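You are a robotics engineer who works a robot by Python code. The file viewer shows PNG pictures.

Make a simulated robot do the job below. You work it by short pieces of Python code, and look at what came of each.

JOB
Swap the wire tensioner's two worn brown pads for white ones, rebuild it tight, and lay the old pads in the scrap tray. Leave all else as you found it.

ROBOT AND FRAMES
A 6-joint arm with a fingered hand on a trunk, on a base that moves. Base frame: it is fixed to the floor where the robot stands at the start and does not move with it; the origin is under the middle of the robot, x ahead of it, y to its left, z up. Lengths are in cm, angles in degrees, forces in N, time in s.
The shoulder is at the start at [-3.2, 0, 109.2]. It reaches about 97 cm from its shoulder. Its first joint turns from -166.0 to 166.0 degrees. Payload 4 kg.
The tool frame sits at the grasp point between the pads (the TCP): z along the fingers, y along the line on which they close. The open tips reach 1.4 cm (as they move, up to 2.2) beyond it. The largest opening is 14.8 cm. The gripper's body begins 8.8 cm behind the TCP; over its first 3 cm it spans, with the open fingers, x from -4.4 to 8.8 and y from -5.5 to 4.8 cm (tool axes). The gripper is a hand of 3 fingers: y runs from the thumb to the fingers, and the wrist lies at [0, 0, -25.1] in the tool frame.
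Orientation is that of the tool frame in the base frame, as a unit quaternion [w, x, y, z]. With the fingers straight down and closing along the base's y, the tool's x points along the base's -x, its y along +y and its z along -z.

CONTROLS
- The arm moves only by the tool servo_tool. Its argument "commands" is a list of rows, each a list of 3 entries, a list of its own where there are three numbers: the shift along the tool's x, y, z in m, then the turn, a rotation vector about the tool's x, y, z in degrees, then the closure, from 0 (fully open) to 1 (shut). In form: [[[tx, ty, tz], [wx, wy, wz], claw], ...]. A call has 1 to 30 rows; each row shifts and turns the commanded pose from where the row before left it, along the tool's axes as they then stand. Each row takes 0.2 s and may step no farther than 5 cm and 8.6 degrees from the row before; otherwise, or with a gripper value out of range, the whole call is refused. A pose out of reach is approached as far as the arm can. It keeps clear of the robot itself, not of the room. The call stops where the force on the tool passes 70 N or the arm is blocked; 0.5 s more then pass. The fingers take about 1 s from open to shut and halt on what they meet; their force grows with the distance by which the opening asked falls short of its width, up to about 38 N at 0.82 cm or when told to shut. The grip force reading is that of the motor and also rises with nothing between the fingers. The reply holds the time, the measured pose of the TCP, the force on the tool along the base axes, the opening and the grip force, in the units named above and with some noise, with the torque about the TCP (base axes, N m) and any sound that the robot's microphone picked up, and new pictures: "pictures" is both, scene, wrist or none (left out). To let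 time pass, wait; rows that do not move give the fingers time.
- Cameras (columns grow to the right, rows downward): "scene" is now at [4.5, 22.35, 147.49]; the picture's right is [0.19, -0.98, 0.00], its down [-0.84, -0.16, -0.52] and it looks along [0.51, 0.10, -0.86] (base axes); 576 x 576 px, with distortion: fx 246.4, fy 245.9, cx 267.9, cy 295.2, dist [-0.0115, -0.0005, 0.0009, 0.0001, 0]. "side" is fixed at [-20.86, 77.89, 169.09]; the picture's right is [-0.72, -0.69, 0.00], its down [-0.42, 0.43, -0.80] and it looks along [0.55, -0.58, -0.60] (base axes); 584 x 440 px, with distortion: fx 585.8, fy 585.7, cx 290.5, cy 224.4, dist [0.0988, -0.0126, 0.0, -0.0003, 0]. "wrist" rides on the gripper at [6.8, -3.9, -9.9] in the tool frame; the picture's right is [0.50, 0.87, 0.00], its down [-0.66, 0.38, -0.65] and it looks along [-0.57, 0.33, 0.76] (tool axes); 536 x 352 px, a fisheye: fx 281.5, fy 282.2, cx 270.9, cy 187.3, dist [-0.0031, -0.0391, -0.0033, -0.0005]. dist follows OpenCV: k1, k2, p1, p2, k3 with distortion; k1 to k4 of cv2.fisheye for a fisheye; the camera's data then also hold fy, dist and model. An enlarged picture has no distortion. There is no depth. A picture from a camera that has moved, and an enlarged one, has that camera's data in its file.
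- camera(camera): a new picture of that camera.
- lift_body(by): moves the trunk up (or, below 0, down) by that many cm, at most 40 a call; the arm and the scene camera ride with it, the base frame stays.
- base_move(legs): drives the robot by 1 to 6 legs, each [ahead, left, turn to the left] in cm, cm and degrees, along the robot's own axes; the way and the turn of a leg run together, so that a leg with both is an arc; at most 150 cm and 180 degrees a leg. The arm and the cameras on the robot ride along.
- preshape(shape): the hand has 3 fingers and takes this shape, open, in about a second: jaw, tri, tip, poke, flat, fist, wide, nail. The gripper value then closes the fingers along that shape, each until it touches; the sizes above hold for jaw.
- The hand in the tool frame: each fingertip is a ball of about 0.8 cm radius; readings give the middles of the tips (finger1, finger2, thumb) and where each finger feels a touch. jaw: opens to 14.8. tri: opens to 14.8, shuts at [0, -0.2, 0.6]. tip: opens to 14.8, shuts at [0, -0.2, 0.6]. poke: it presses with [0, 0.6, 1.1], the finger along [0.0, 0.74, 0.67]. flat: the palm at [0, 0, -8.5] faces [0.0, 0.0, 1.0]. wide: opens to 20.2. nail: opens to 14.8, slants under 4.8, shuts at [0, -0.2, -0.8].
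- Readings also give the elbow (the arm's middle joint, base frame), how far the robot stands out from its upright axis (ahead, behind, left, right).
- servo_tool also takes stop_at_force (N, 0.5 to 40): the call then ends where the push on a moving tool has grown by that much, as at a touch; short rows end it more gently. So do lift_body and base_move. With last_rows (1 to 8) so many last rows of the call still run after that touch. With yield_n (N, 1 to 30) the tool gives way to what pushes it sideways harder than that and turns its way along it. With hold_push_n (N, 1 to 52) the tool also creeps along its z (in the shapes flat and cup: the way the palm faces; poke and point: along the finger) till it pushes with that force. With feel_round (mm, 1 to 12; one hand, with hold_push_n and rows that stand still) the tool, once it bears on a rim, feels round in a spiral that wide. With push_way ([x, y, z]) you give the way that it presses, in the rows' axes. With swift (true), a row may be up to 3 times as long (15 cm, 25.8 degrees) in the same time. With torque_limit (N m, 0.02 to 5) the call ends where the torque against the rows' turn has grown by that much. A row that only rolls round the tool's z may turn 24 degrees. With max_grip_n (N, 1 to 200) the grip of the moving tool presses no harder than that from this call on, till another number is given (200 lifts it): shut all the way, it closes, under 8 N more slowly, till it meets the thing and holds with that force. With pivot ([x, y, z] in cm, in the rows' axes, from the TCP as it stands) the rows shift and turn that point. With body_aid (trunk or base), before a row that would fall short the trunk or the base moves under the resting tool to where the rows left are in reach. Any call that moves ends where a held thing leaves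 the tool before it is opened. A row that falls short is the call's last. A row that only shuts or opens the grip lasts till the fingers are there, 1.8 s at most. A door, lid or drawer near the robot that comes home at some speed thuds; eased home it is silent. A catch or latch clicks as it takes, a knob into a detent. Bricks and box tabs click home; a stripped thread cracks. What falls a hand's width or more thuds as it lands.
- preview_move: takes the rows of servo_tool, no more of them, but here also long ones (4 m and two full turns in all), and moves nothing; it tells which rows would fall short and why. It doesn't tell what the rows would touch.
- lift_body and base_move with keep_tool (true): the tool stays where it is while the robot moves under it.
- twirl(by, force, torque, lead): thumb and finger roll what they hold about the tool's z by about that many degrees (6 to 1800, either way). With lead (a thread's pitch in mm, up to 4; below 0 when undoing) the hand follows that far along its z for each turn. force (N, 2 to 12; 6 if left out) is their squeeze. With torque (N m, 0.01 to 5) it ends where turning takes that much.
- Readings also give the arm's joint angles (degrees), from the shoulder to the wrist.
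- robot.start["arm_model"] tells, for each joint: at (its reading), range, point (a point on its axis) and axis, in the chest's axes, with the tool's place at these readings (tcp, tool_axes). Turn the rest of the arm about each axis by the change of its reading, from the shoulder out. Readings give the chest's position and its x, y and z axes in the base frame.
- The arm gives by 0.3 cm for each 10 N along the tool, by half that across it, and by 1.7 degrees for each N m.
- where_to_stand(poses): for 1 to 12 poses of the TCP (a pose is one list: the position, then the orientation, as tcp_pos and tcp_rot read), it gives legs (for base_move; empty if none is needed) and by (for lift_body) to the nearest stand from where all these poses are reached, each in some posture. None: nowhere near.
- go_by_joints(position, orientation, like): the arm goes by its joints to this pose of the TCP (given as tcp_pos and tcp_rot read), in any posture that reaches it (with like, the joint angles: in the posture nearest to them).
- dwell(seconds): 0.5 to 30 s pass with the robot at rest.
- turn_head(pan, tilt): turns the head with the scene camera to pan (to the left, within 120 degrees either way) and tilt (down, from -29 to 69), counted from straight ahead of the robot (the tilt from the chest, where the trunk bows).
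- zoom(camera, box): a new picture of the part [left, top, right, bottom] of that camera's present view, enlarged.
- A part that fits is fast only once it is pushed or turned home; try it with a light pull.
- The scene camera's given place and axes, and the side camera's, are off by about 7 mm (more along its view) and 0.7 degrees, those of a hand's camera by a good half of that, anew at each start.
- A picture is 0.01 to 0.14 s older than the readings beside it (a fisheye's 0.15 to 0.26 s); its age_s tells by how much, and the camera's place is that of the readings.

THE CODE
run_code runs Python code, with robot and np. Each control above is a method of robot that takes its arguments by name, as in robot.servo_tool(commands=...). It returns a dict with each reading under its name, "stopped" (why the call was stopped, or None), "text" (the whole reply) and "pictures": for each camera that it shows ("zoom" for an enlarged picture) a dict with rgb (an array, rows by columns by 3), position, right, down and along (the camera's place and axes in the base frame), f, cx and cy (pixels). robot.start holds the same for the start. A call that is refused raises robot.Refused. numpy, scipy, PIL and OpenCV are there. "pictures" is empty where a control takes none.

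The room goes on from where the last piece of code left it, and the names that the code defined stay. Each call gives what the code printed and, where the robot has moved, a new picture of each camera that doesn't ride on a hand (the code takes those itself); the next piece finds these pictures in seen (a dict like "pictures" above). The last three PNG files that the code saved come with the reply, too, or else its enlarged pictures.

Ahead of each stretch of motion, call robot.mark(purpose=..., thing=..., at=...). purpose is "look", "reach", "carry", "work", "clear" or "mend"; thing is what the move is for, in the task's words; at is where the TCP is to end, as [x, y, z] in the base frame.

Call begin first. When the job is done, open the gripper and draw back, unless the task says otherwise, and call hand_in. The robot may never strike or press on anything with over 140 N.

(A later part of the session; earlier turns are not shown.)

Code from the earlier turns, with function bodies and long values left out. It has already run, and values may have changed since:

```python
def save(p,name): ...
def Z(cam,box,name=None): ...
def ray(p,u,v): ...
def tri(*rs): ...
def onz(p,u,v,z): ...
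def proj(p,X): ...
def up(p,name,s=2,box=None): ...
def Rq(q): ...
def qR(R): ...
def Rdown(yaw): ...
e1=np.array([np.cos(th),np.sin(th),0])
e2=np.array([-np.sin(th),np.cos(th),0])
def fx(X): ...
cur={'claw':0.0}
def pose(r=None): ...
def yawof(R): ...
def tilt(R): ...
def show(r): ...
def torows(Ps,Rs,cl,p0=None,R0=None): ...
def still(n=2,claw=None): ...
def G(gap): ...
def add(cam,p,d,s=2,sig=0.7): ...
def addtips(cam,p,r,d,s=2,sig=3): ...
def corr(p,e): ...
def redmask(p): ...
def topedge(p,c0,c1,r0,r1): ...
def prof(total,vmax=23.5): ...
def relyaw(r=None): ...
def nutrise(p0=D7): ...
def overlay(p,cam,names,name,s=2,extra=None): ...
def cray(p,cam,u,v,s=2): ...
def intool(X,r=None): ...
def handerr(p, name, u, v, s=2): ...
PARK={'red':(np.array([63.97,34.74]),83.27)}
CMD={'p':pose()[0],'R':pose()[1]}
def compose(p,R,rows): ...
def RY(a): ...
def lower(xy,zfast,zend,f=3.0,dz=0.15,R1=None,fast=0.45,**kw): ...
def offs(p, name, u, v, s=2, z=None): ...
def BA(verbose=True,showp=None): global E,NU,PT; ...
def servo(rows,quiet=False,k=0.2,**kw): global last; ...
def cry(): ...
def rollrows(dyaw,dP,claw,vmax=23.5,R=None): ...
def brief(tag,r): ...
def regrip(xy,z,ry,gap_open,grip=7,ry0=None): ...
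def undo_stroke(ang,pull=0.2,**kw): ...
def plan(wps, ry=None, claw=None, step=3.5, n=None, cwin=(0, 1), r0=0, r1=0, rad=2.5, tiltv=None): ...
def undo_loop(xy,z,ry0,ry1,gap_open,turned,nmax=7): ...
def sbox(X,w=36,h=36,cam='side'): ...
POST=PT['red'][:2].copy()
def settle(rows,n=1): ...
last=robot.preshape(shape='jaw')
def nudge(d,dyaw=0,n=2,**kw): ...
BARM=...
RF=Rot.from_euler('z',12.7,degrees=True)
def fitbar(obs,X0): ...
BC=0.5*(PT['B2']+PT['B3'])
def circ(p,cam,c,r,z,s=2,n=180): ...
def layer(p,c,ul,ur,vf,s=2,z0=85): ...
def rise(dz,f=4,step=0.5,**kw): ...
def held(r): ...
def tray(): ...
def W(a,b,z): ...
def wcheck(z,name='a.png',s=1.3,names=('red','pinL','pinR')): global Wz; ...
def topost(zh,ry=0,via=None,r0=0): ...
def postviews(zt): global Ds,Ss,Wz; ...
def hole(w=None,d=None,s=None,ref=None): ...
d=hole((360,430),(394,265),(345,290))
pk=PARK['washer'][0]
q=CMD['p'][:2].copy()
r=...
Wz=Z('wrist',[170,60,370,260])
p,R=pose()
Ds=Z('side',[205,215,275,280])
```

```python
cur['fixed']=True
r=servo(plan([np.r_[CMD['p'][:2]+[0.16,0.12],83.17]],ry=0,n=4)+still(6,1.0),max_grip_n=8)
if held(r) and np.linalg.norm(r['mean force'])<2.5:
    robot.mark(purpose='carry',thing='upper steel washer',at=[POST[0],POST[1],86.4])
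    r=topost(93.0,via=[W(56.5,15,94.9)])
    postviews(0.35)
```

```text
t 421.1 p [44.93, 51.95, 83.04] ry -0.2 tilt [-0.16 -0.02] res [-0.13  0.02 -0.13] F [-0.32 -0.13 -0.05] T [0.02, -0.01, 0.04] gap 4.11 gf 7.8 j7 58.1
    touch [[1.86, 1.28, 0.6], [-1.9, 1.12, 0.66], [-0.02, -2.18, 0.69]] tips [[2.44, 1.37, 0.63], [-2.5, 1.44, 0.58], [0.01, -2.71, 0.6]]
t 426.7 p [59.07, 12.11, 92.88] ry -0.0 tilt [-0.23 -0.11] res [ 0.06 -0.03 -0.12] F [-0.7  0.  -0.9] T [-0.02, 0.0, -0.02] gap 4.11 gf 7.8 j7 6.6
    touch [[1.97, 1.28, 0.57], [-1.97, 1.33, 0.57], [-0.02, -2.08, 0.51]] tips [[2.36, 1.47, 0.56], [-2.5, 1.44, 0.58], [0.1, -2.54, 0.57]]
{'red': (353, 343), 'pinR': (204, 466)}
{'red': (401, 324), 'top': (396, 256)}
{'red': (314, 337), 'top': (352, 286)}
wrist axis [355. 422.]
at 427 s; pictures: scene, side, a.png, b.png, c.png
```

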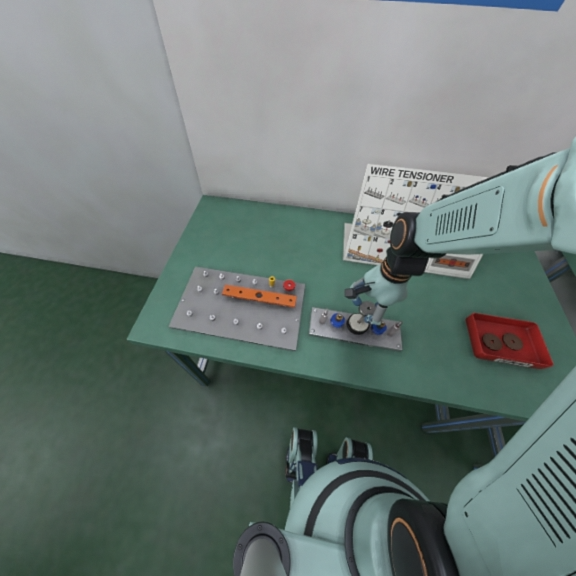

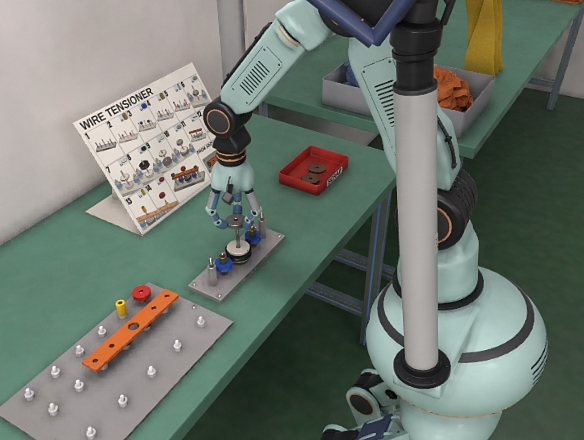

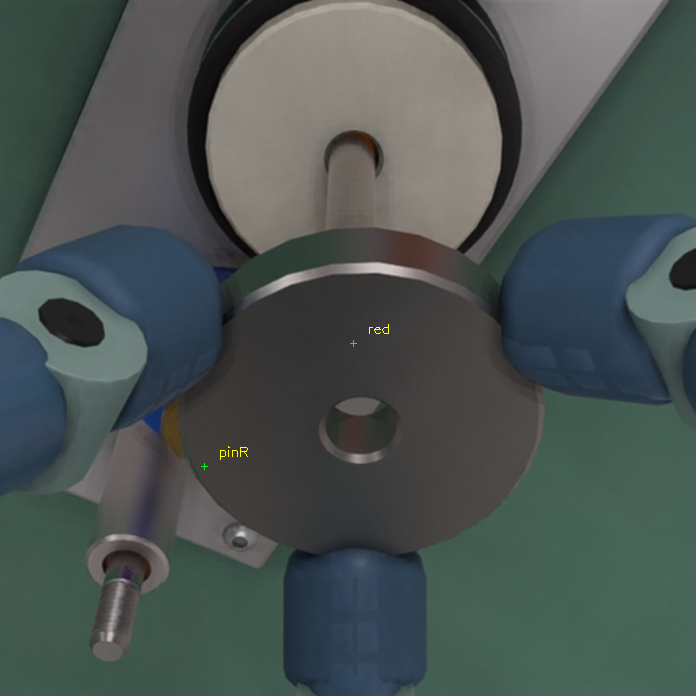

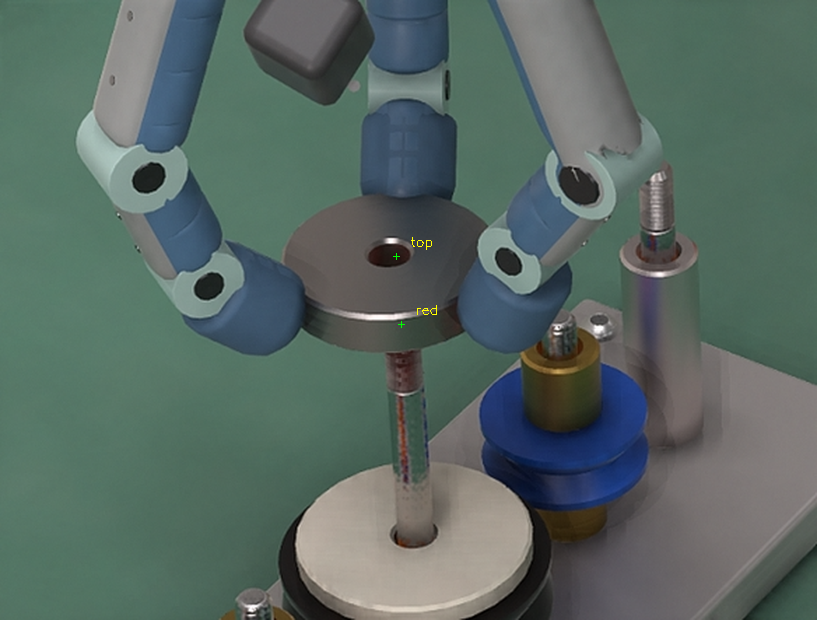

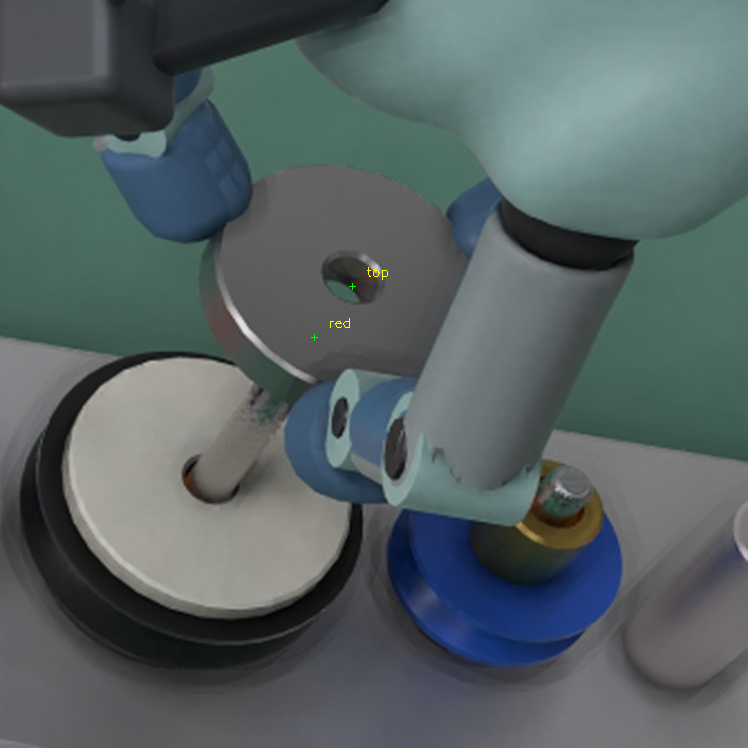

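```python
d=hole((361,429),(390,253),(353,277))
assert np.linalg.norm(d)<0.4
cur['fixed']=True
r=lower(CMD['p'][:2]-0.85*d,92.4,91.1,f=2.0,dz=0.17,fast=0.25)
if not r['stopped']:
    r=lower(CMD['p'][:2],86.8,85.9,f=3,dz=0.14,fast=0.47)
Ds=Z('side',[205,215,275,280]); up(Ds,'b.png',1.4)
```

```text
fixed cams [59.25 12.12 92.52] [0.01 0.01] off [ 0.24 -0.02]
all [59.19 12.13 92.58] [0.02 0.03 0.03] off [ 0.18 -0.  ] in tool [-0.    0.13  0.3 ]
tcp off [ 0.06 -0.03] cmd off [ 0.02 -0.01]
t 428.8 p [58.87, 12.15, 91.91] ry 0.2 tilt [0.07 0.09] res [ 0.01  0.02 -0.  ] F [-0.4 -0.4 -0.7] T [0.0, -0.01, 0.01] gap 4.11 gf 8.2 j7 6.2
    touch [[1.92, 1.22, 0.56], [-1.89, 1.42, 0.69], [0.02, -2.08, 0.47]] tips [[2.51, 1.48, 0.57], [-2.41, 1.52, 0.62], [-0.03, -2.69, 0.45]]
    STOP stopped in row 8: the force on the tool changed by as much as was aske
at 429 s; pictures: scene, side, b.png
```

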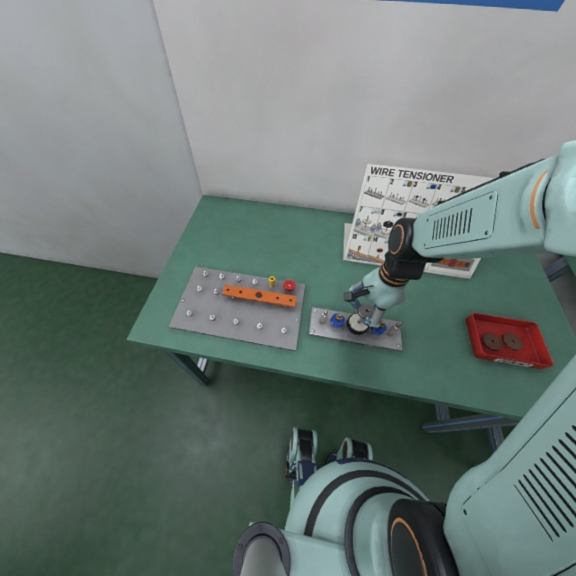

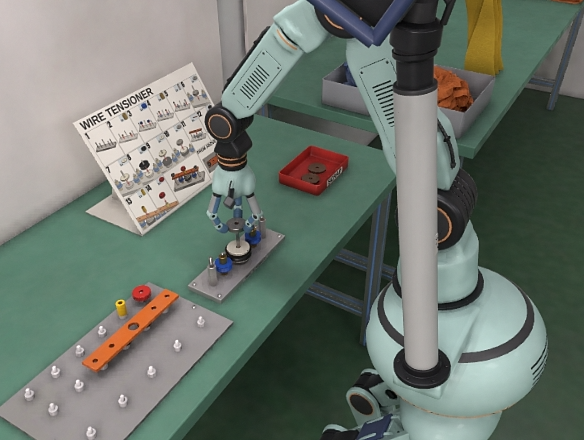

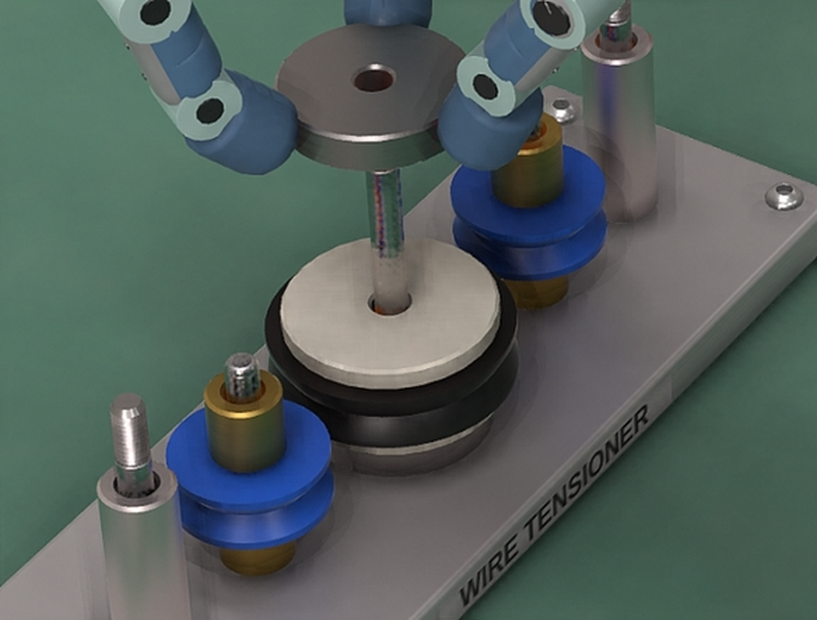

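```python
postviews(0.3)
```

```text
{'red': (365, 396), 'pinR': (204, 507)}
{'red': (401, 324), 'top': (403, 295)}
{'red': (315, 337), 'top': (329, 321)}
wrist axis [358. 428.]
at 429 s; pictures: a.png, b.png, c.png
```

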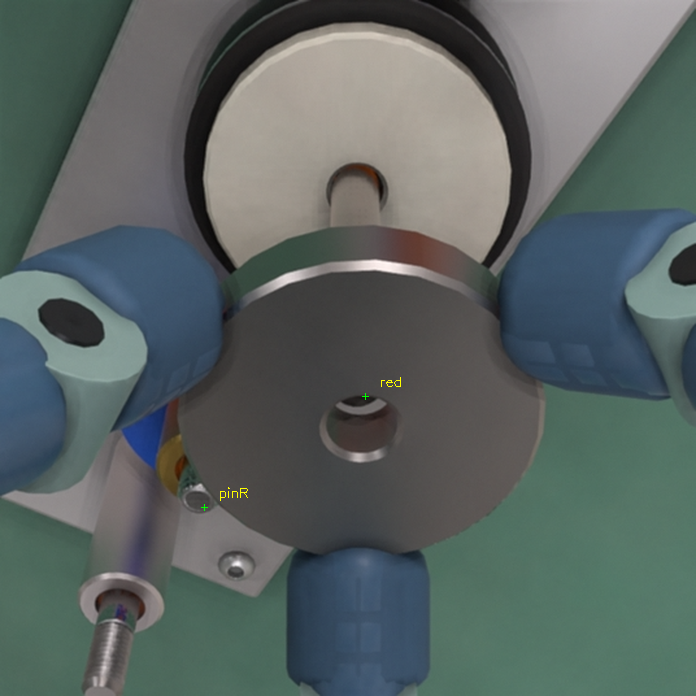

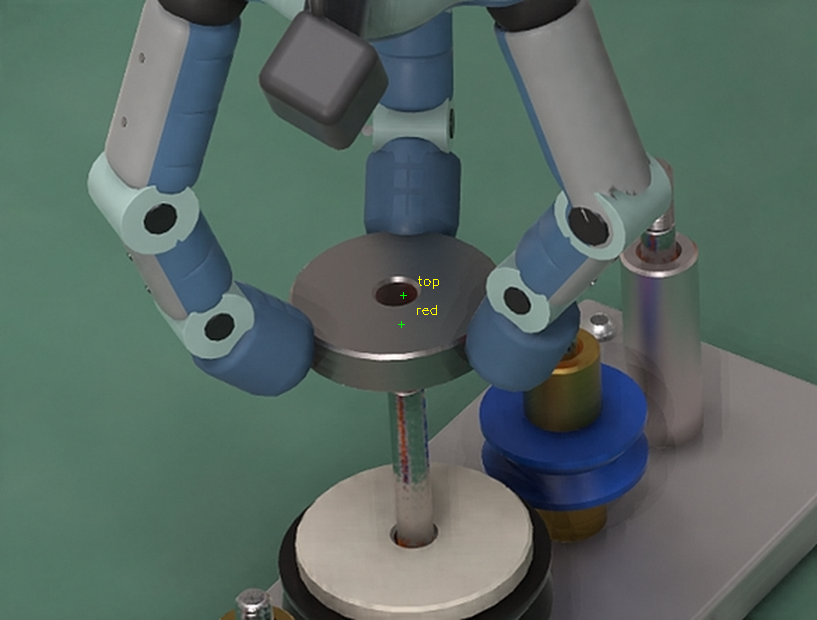

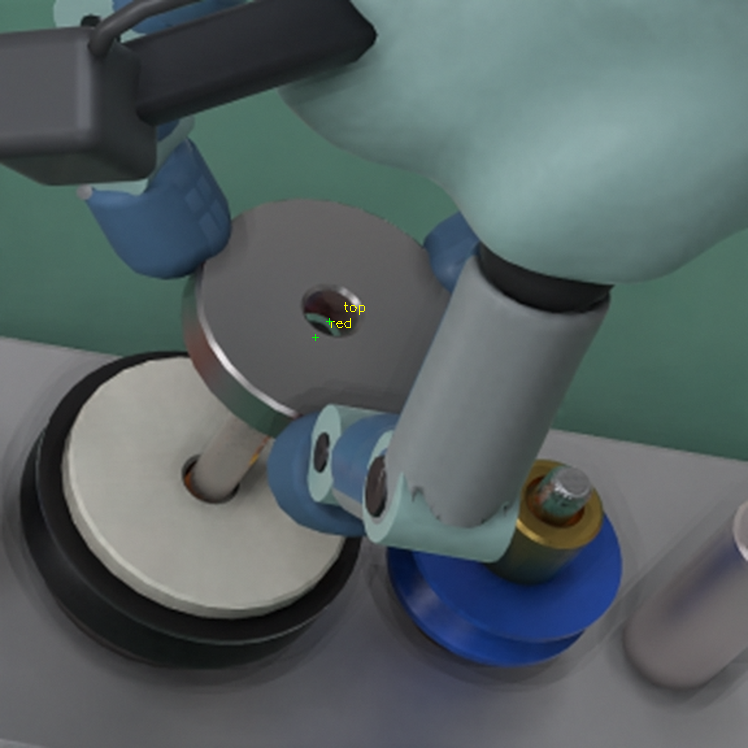

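```python
d=hole((362,428),(397,293),(333,311))
assert np.linalg.norm(d)<0.3
r=lower(CMD['p'][:2]-0.7*d,91.7,91.0,f=3.0,dz=0.15,fast=0.12)
if not r['stopped']:
    r=lower(CMD['p'][:2],86.8,85.9,f=3,dz=0.14,fast=0.47)
Ds=Z('side',[205,215,275,280]); up(Ds,'b.png',1.4)
```

```text
fixed cams [59.15 12.09 91.5 ] [0.01 0.01] off [ 0.13 -0.04]
all [59.   12.16 91.61] [0.03 0.08 0.09] off [-0.01  0.03] in tool [-0.02  0.13  0.3 ]
tcp off [-0.14  0.01] cmd off [-0.16 -0.  ]
t 430.4 p [58.95, 12.21, 91.02] ry 0.2 tilt [0.07 0.09] res [0.14 0.07 0.02] F [-0.5 -0.5 -1.8] T [0.02, -0.07, 0.01] gap 4.06 gf 8.4 j7 6.3
    touch [[1.84, 1.25, 0.47], [-1.87, 1.23, 0.59], [0.0, -2.09, 0.52]] tips [[2.43, 1.38, 0.52], [-2.41, 1.52, 0.62], [-0.03, -2.69, 0.45]]
t 434.0 p [58.81, 12.15, 86.41] ry 0.2 tilt [0.23 0.11] res [-0.    0.01 -0.  ] F [-0.7 -0.8 -0.1] T [-0.03, 0.0, -0.01] gap 4.04 gf 7.9 j7 6.7
    touch [[1.86, 1.29, 0.55], [-1.93, 1.3, 0.64], [-0.02, -2.15, 0.6]] tips [[2.36, 1.4, 0.63], [-2.46, 1.45, 0.61], [0.02, -2.7, 0.56]]
    STOP stopped in row 15: the force on the tool changed by as much as was ask
at 434 s; pictures: scene, side, b.png
```

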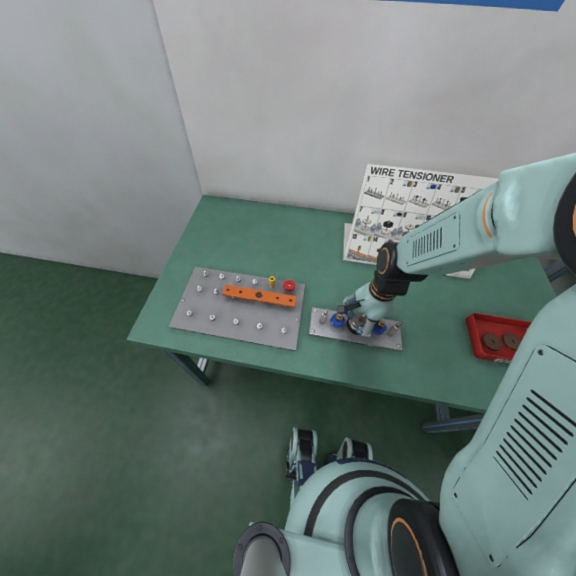

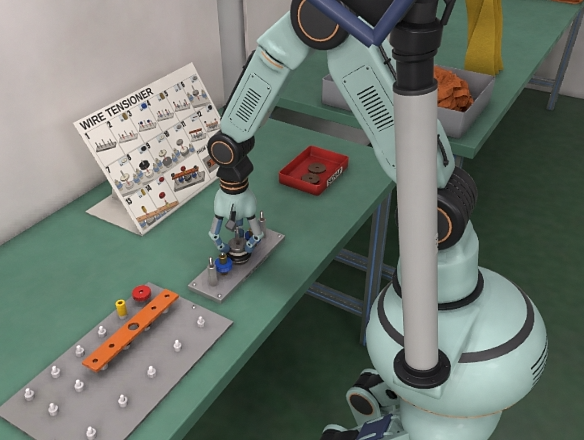

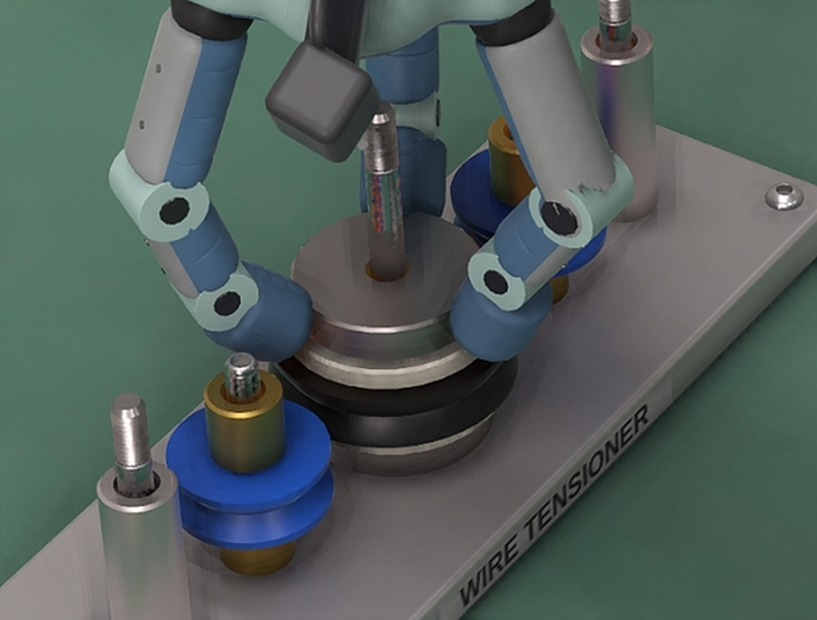

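```python
robot.mark(purpose='clear',thing='upper steel washer',at=[POST[0],POST[1],93.5])
cur['fixed']=False
r=servo(still(1,G(5.8)),k=0.4)
Db=Z('side',[70,280,190,380]); up(Db,'b.png',1.6)
Sb=Z('scene',[215,255,305,345]); up(Sb,'c.png',1.6)
for cam,p in (('side',Db),('scene',Sb)):
    print({k:(proj(corr(p,E[cam]),np.r_[BC[:2],83.95]+RF.apply(v))*1.6).round() for k,v in BARM.items()})
```

```text
t 435.0 p [58.82, 12.15, 86.41] ry 0.2 tilt [0.23 0.11] res [ 0.01  0.01 -0.  ] F [-0.16 -0.2   0.17] T [-0.01, 0.02, 0.03] gap 5.81 gf 0.1 j7 6.6
{'BL': array([133., 578.]), 'FL': array([234., 636.]), 'FR': array([804., 110.]), 'BR': array([709.,  65.]), 'hL': array([226., 568.]), 'hR': array([722., 118.]), 'pL': array([338., 466.]), 'pR': array([629., 203.]), 'c': array([489., 330.])}
{'BL': array([107., 302.]), 'FL': array([ 72., 401.]), 'FR': array([820., 526.]), 'BR': array([836., 421.]), 'hL': array([137., 359.]), 'hR': array([777., 464.]), 'pL': array([267., 380.]), 'pR': array([642., 442.]), 'c': array([453., 411.])}
at 435 s; pictures: scene, side, b.png, c.png
```

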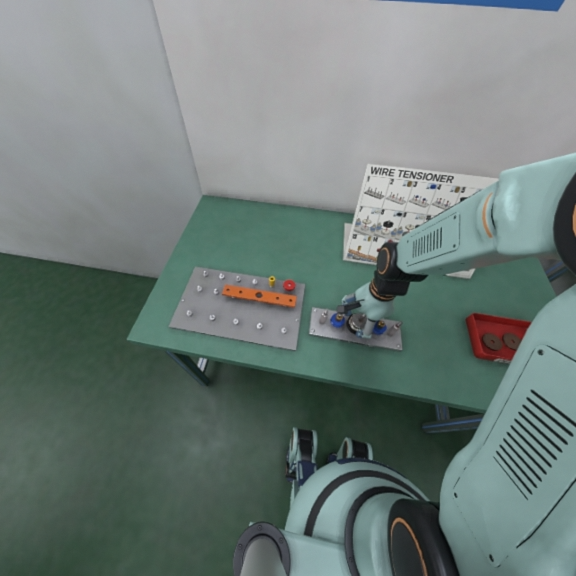

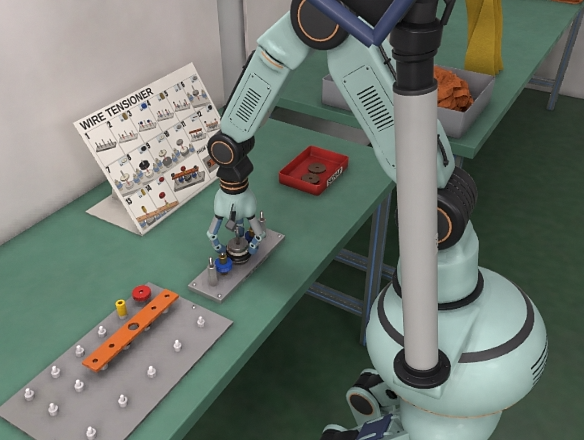

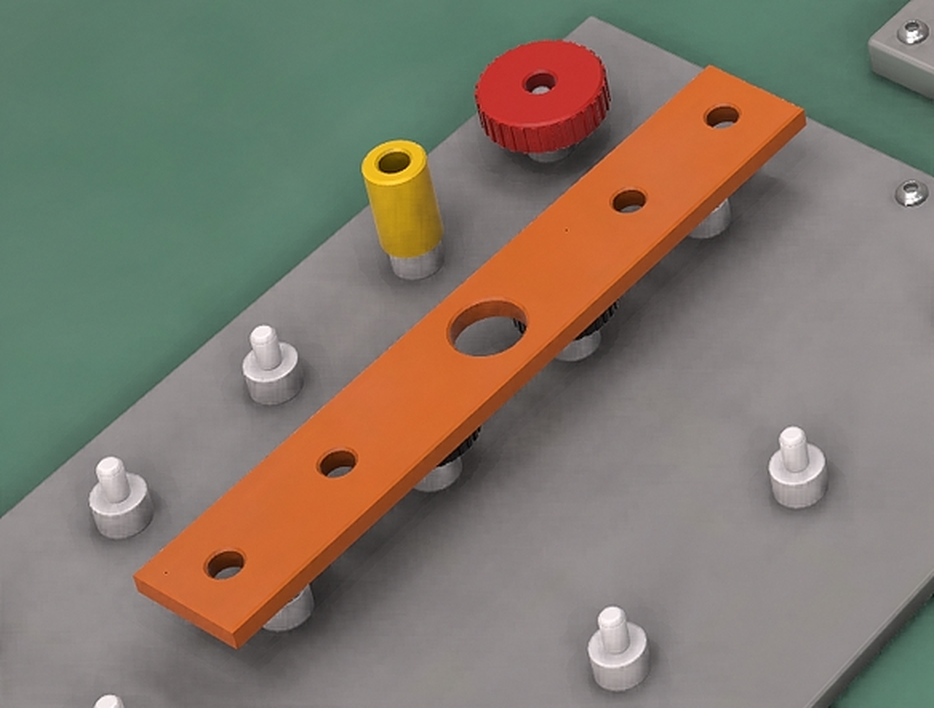

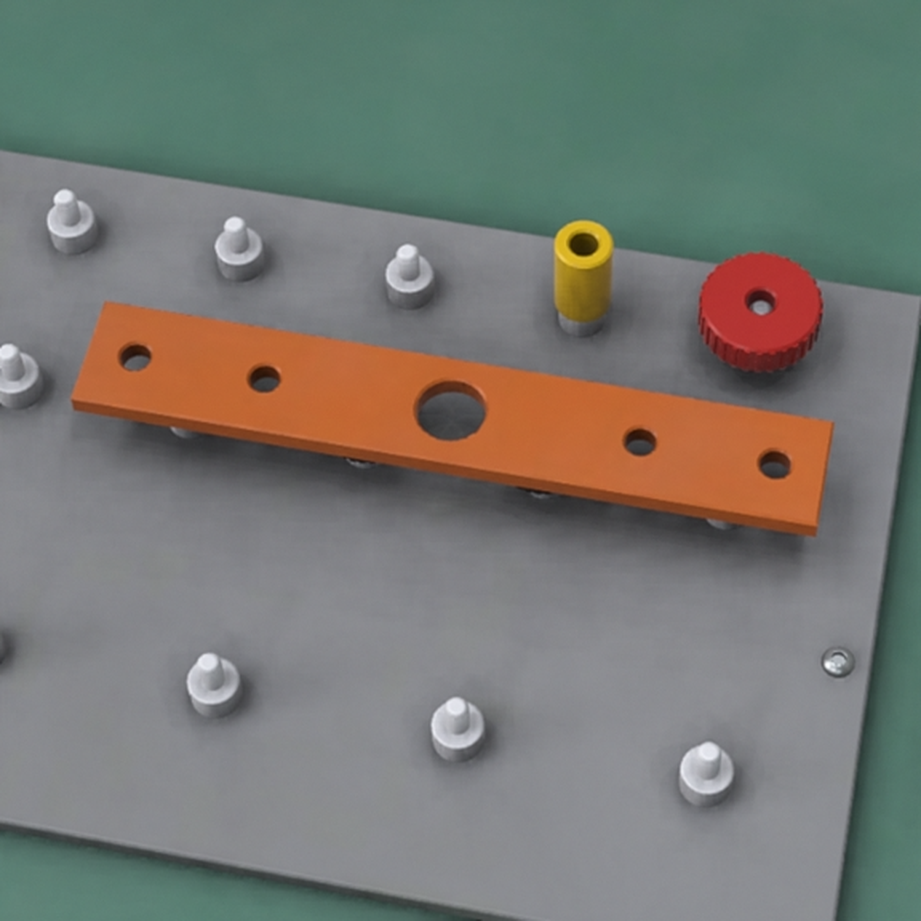

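```python
xb=fitbar([('side',Db,1.6,{'BL':(134,577),'FL':(234,633),'FR':(805,109),'BR':(709,65),'hL':(225,564),'hR':(722,116),'pL':(337,463),'pR':(629,201),'c':(488,327)}),
 ('scene',Sb,1.6,{'BL':(105,302),'FL':(72,400),'FR':(817,526),'BR':(834,421),'hL':(135,357),'hR':(774,464),'pL':(264,379),'pR':(640,442),'c':(451,410)})],[56,42,84])
BG=np.r_[xb[:2]+0.7*e1[:2],xb[2]+0.28]
print(BG)
robot.mark(purpose='reach',thing='orange bar',at=list(BG))
q=CMD['p'][:2].copy()
r=servo(settle(plan([[q[0],q[1],94.0],[58,26,93.2],[BG[0],BG[1],90],BG+[0,0,1.6]],ry=0,claw=G(8.8),rad=2.3,cwin=(0.4,0.75),step=3.6)),k=0.5)
r=servo(settle(plan([BG],ry=0,n=4)),k=0.3)
Wz=Z('wrist',[130,0,440,310]); up(Wz,'a.png',1.3)
cur['fixed']=True
if 'touch' not in r:
    r=servo(still(2,G(5.5)),max_grip_n=10); print(r['fingertips'])
```

```text
bar centre [56.36 41.71 84.09] rot about e1,e2,z [0.15 0.4  0.  ] rms 0.57
[57.03995824 41.86561369 84.36555668]
t 438.7 p [56.94, 41.84, 85.91] ry 0.2 tilt [0.07 0.09] res [-0.1  -0.03 -0.06] F [ 0.4 -0.1 -0.6] T [0.0, 0.02, -0.02] gap 8.75 gf 0.0 j7 41.0
t 439.8 p [57.11, 41.88, 84.33] ry 0.2 tilt [0.07 0.09] res [ 0.07  0.01 -0.04] F [ 0.2  0.7 -0.7] T [0.05, 0.0, -0.02] gap 8.75 gf 0.2 j7 40.9
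t 441.3 p [57.11, 41.9, 84.35] ry 0.2 tilt [0.23 0.11] res [ 0.05  0.03 -0.  ] F [0.13 0.02 0.  ] T [0.02, -0.03, 0.02] gap 5.32 gf 0.2 j7 40.9
[[2.86, 1.66, 0.51], [-2.94, 1.67, 0.63], [0.03, -3.48, 0.62]]
at 441 s; pictures: scene, side, a.png
```

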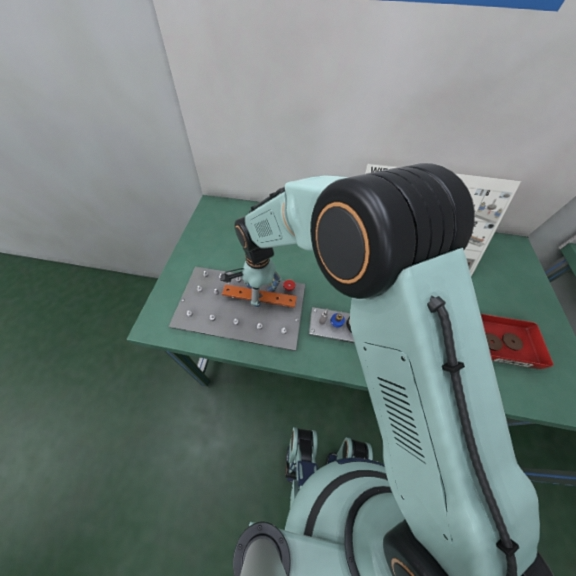

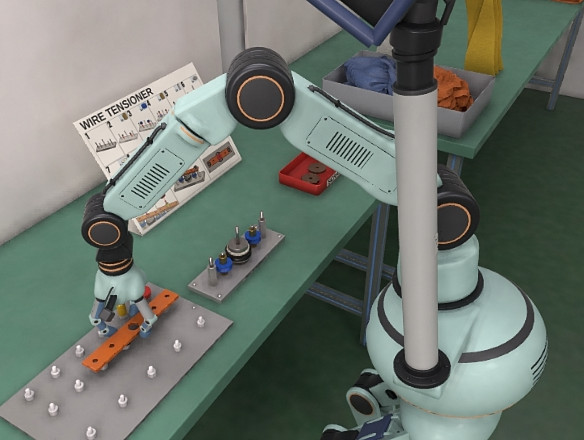

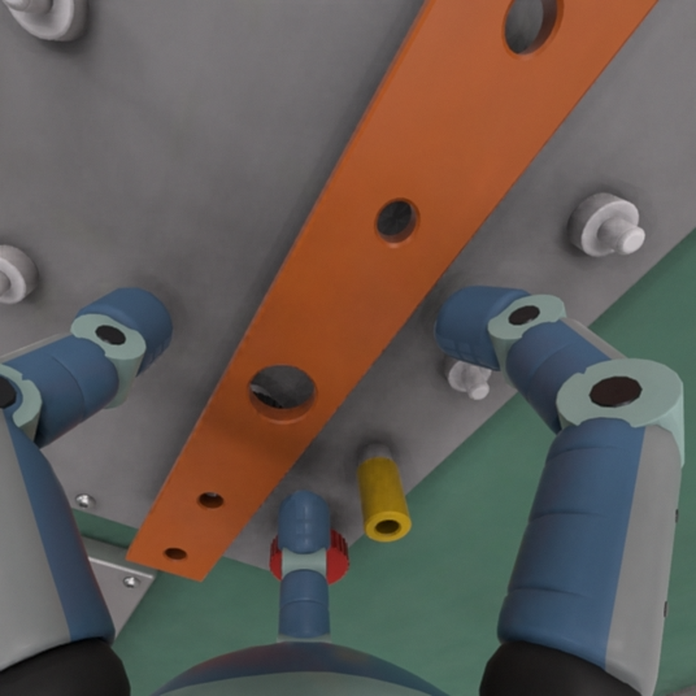

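```python
r=servo(still(1,G(4.9))+still(6,1.0),max_grip_n=10); print(r['fingertips'])
Wz=Z('wrist',[130,0,440,310]); up(Wz,'a.png',1.3)
Db=Z('side',[70,280,190,380]); up(Db,'b.png',1.4)
```

```text
t 443.0 p [57.11, 41.9, 84.32] ry 0.2 tilt [0.23 0.11] res [ 0.04  0.02 -0.03] F [0.07 0.07 0.  ] T [-0.02, 0.01, -0.02] gap 4.57 gf 10.4 j7 40.9
    touch [[2.0, 0.87, 0.37], [-2.1, 0.74, 0.45], [-0.08, -2.82, 0.62]] tips [[2.03, 1.42, 0.41], [-2.06, 1.42, 0.38], [0.0, -3.31, 0.56]]
[[2.03, 1.42, 0.41], [-2.06, 1.42, 0.38], [0.0, -3.31, 0.56]]
at 443 s; pictures: scene, side, a.png, b.png
```

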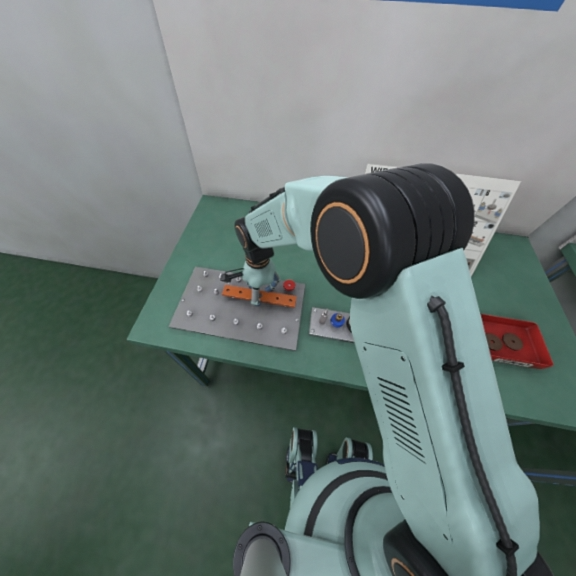

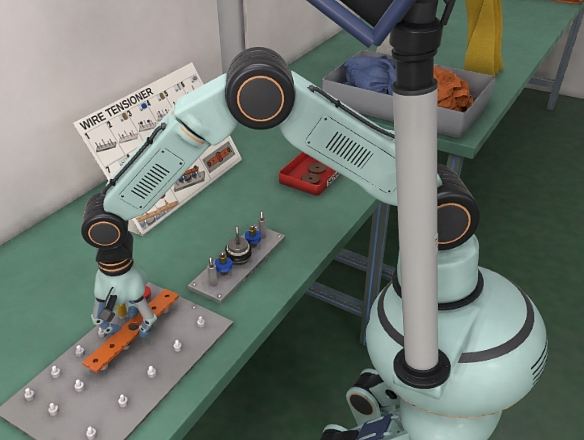

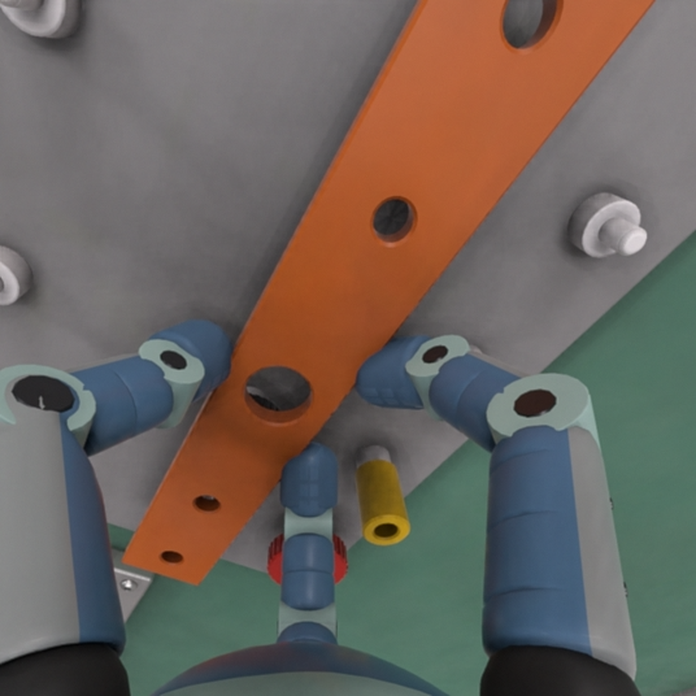

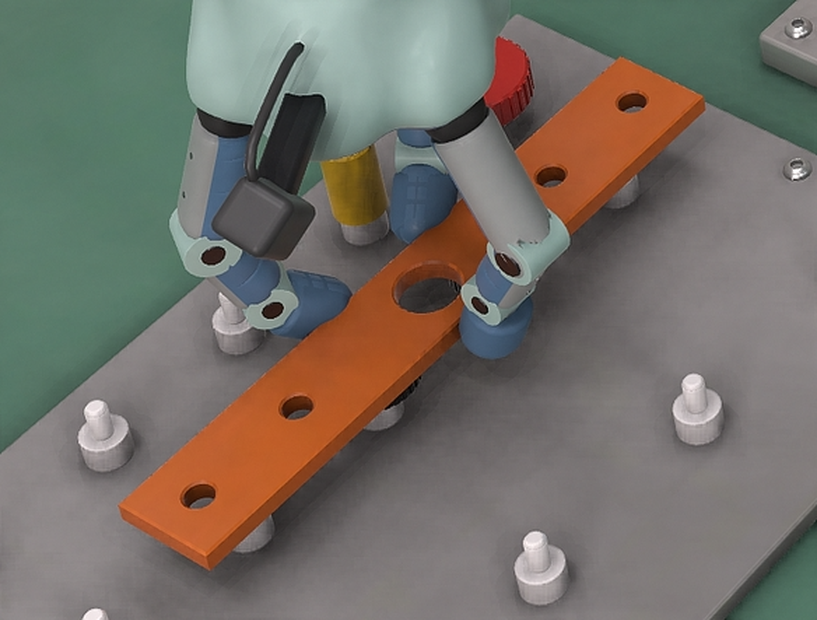

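```python
robot.mark(purpose='carry',thing='orange bar',at=[POST[0]+1,POST[1]+0.2,87.55])
p=CMD['p'].copy()
r=servo(settle(plan([p+[0,0,1.5]],n=4),2)); print(r['fingertips'])
Wb=Z('wrist',[130,0,440,310]); up(Wb,'a.png',1.6)
Db=Z('side',[70,275,190,375]); up(Db,'b.png',1.6)
```

```text
t 444.3 p [57.15, 41.86, 85.89] ry 0.2 tilt [0.23 0.11] res [ 0.08 -0.02  0.04] F [ 0.13  0.25 -1.13] T [0.01, -0.03, -0.01] gap 4.62 gf 9.2 j7 40.9
    touch [[2.12, 0.65, 0.35], [-2.18, 0.73, 0.38], [0.05, -2.95, 0.69]] tips [[2.16, 1.31, 0.39], [-2.13, 1.34, 0.36], [0.03, -3.36, 0.65]]
[[2.16, 1.31, 0.39], [-2.13, 1.34, 0.36], [0.03, -3.36, 0.65]]
at 444 s; pictures: scene, side, a.png, b.png
```

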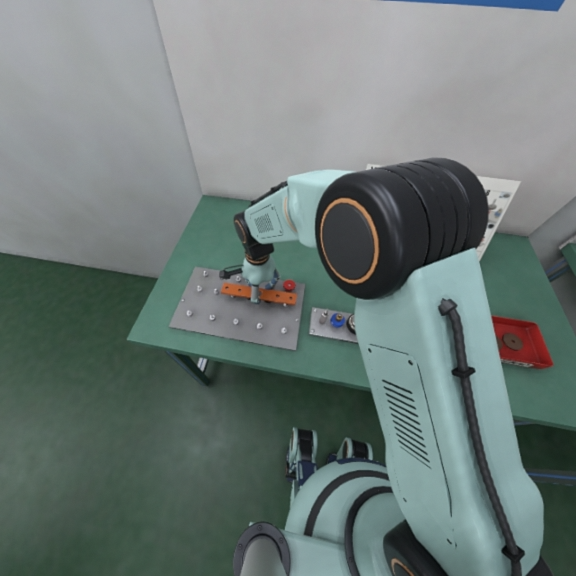

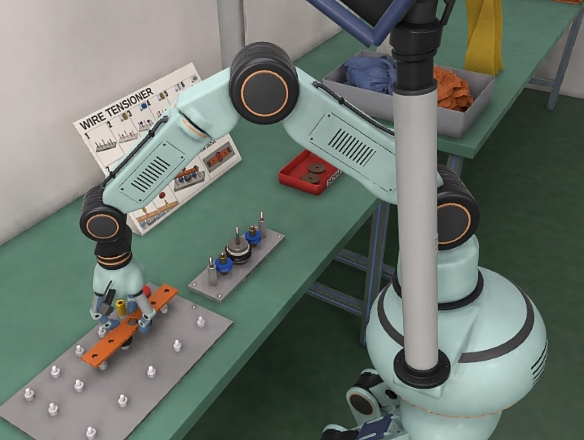

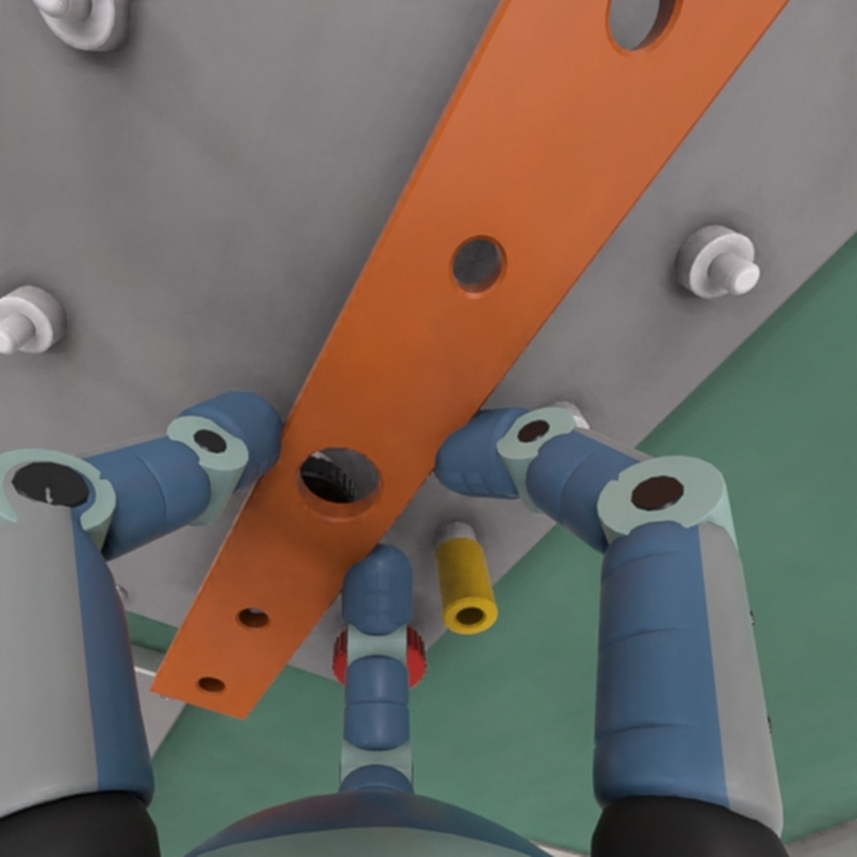

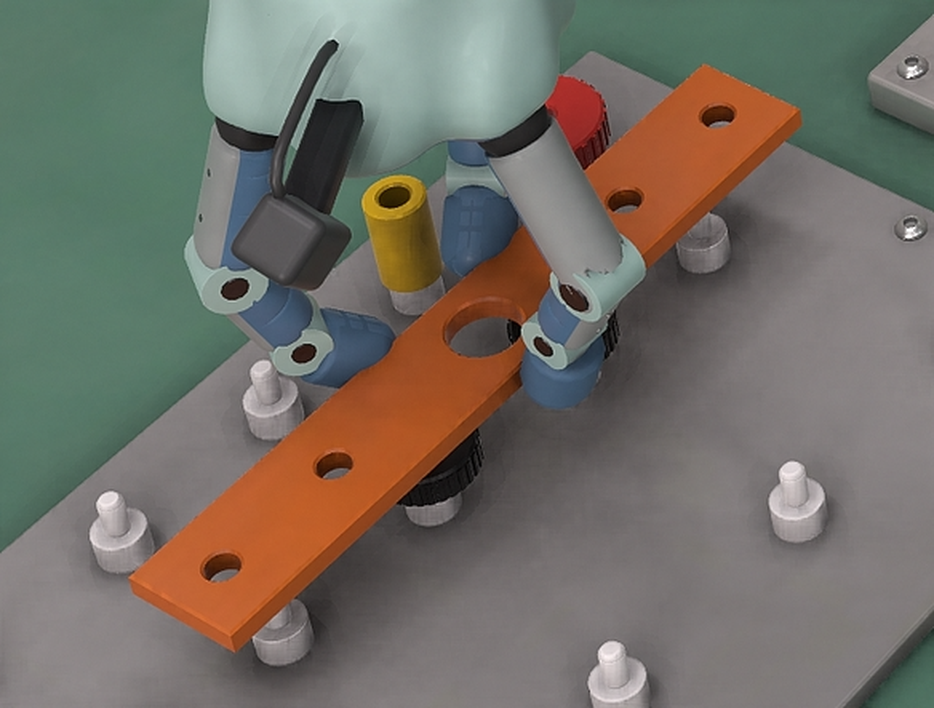

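```python
print(BARM)
obsW=('wrist',Wb,1.6,dict(FR=(152,690),BR=(244,718),pL=(479,265),c=(340,483),pR=(254,618),hR=(211,685)))
obsD=('side',Db,1.6,dict(BL=(131,579),FL=(232,638),FR=(800,109),BR=(704,65),hL=(221,567),hR=(717,115),pL=(333,464),pR=(625,200)))
x=fitbar([obsW,obsD],[56,41.6,85.5])
print('in tool',intool(x[:3]), pose()[0], last['fingertips'], last['touch'])
up(Wb,'a.png',1.6); up(Db,'b.png',1.6)
p=Z('side',[120,150,330,330]); up(p,'c.png',1.6)
```

```text
{'BL': (1.8, 11.2, 0), 'FL': (-1.8, 11.2, 0), 'FR': (-1.8, -11.2, 0), 'BR': (1.8, -11.2, 0), 'hL': (0, 9.71, 0), 'hR': (0, -9.71, 0), 'pL': (0, 5.7, 0), 'pR': (0, -5.7, 0), 'c': (0, 0, 0)}
bar centre [56.14 41.72 85.56] rot about e1,e2,z [ 0.19 -0.89  0.66] rms 0.92
in tool [ 0.09 -1.02  0.32] [57.15 41.86 85.89] [[2.16, 1.31, 0.39], [-2.13, 1.34, 0.36], [0.03, -3.36, 0.65]] [[2.12, 0.65, 0.35], [-2.18, 0.73, 0.38], [0.05, -2.95, 0.69]]
at 444 s; pictures: a.png, b.png, c.png
```

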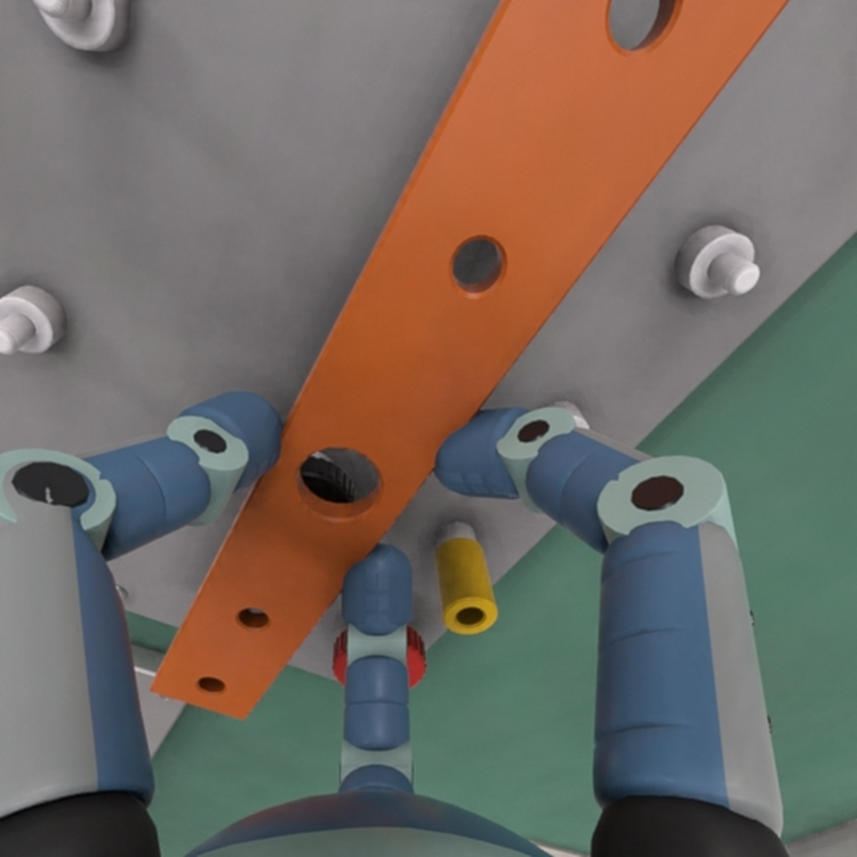

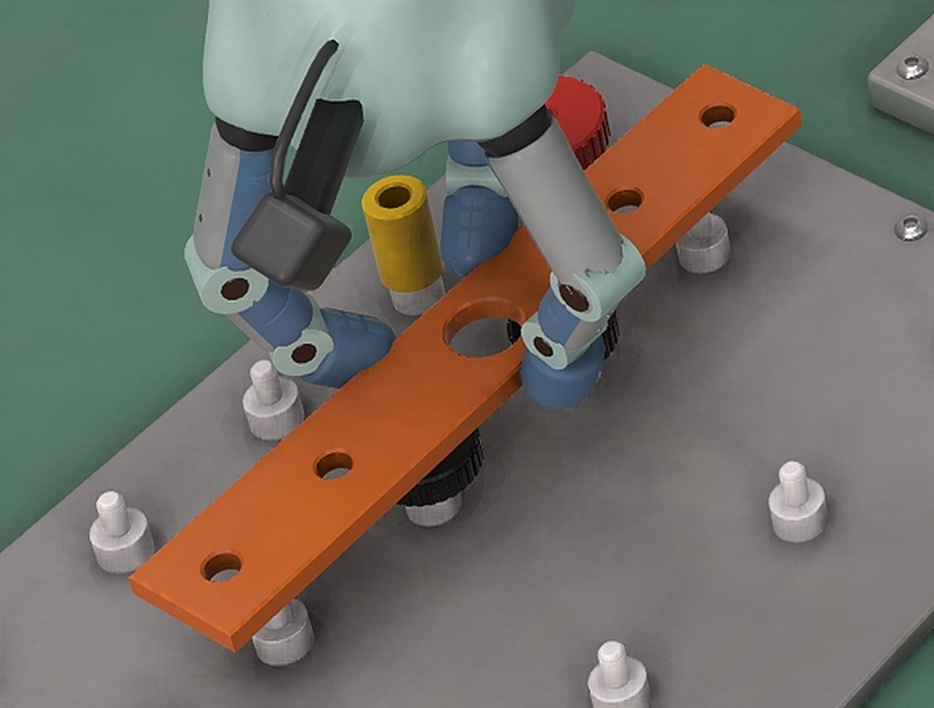

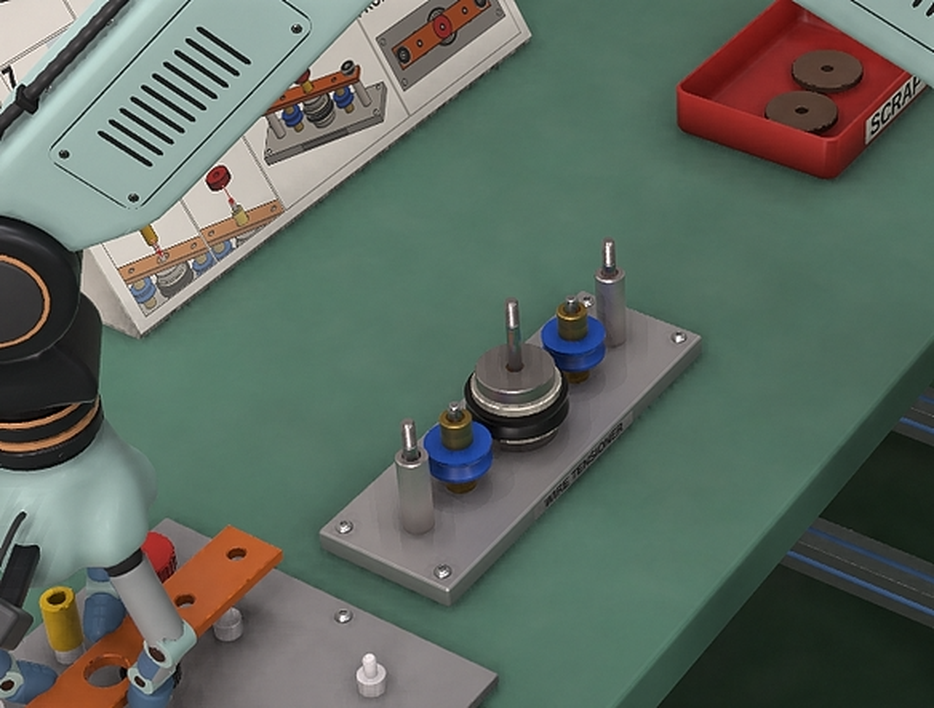

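```python
BO=np.array([-1.01,-0.14,-0.33])   # bar centre (top face) minus TCP
tgt=np.r_[POST[:2]-BO[:2],92.4]
robot.mark(purpose='carry',thing='orange bar',at=[round(tgt[0],2),round(tgt[1],2),87.6])
p=CMD['p'].copy()
cur['fixed']=False
TV=0.8*e2-0.15*e1
wps=[[p[0],p[1]-0.3,89.5],[p[0]+0.4,p[1]-6,93.3],[tgt[0],tgt[1]+3,93.3],tgt]
rows=plan(wps,ry=-0.6,step=2.6,rad=2.5,tiltv=TV)
print(len(rows))
r=servo(settle(rows,2),k=0.3,max_grip_n=10)
Db=Z('side',[190,180,285,275]); overlay(Db,'side',['red','nutL','nutR','pinL','pinR'],'a.png',1.6)
Sb=Z('scene',[315,270,425,380]); overlay(Sb,'scene',['red','nutL','nutR','pinL','pinR'],'b.png',1.6)
Wb=Z('wrist',[130,10,410,290]); overlay(Wb,'wrist',['red','nutL','nutR','pinL','pinR'],'c.png',1.6)
```

```text
20
t 448.8 p [59.98, 12.32, 92.39] ry -0.6 tilt [-0.5  -0.62] res [-0.04  0.04 -0.01] F [-0.04  0.11 -1.28] T [0.0, -0.02, 0.03] gap 4.59 gf 9.9 j7 7.6
    touch [[2.2, 0.71, 0.36], [-2.05, 0.66, 0.39], [-0.05, -2.86, 0.58]] tips [[2.16, 1.31, 0.39], [-2.13, 1.34, 0.36], [0.03, -3.36, 0.65]]
{'red': (461, 346), 'nutL': (264, 577), 'nutR': (645, 232), 'pinL': (354, 543), 'pinR': (575, 340)}
{'red': (426, 356), 'nutL': (99, 332), 'nutR': (723, 437), 'pinL': (212, 376), 'pinR': (570, 437)}
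{'red': (395, 458), 'nutR': (266, 645), 'pinL': (525, 171), 'pinR': (319, 533)}
at 449 s; pictures: scene, side, a.png, b.png, c.png
```

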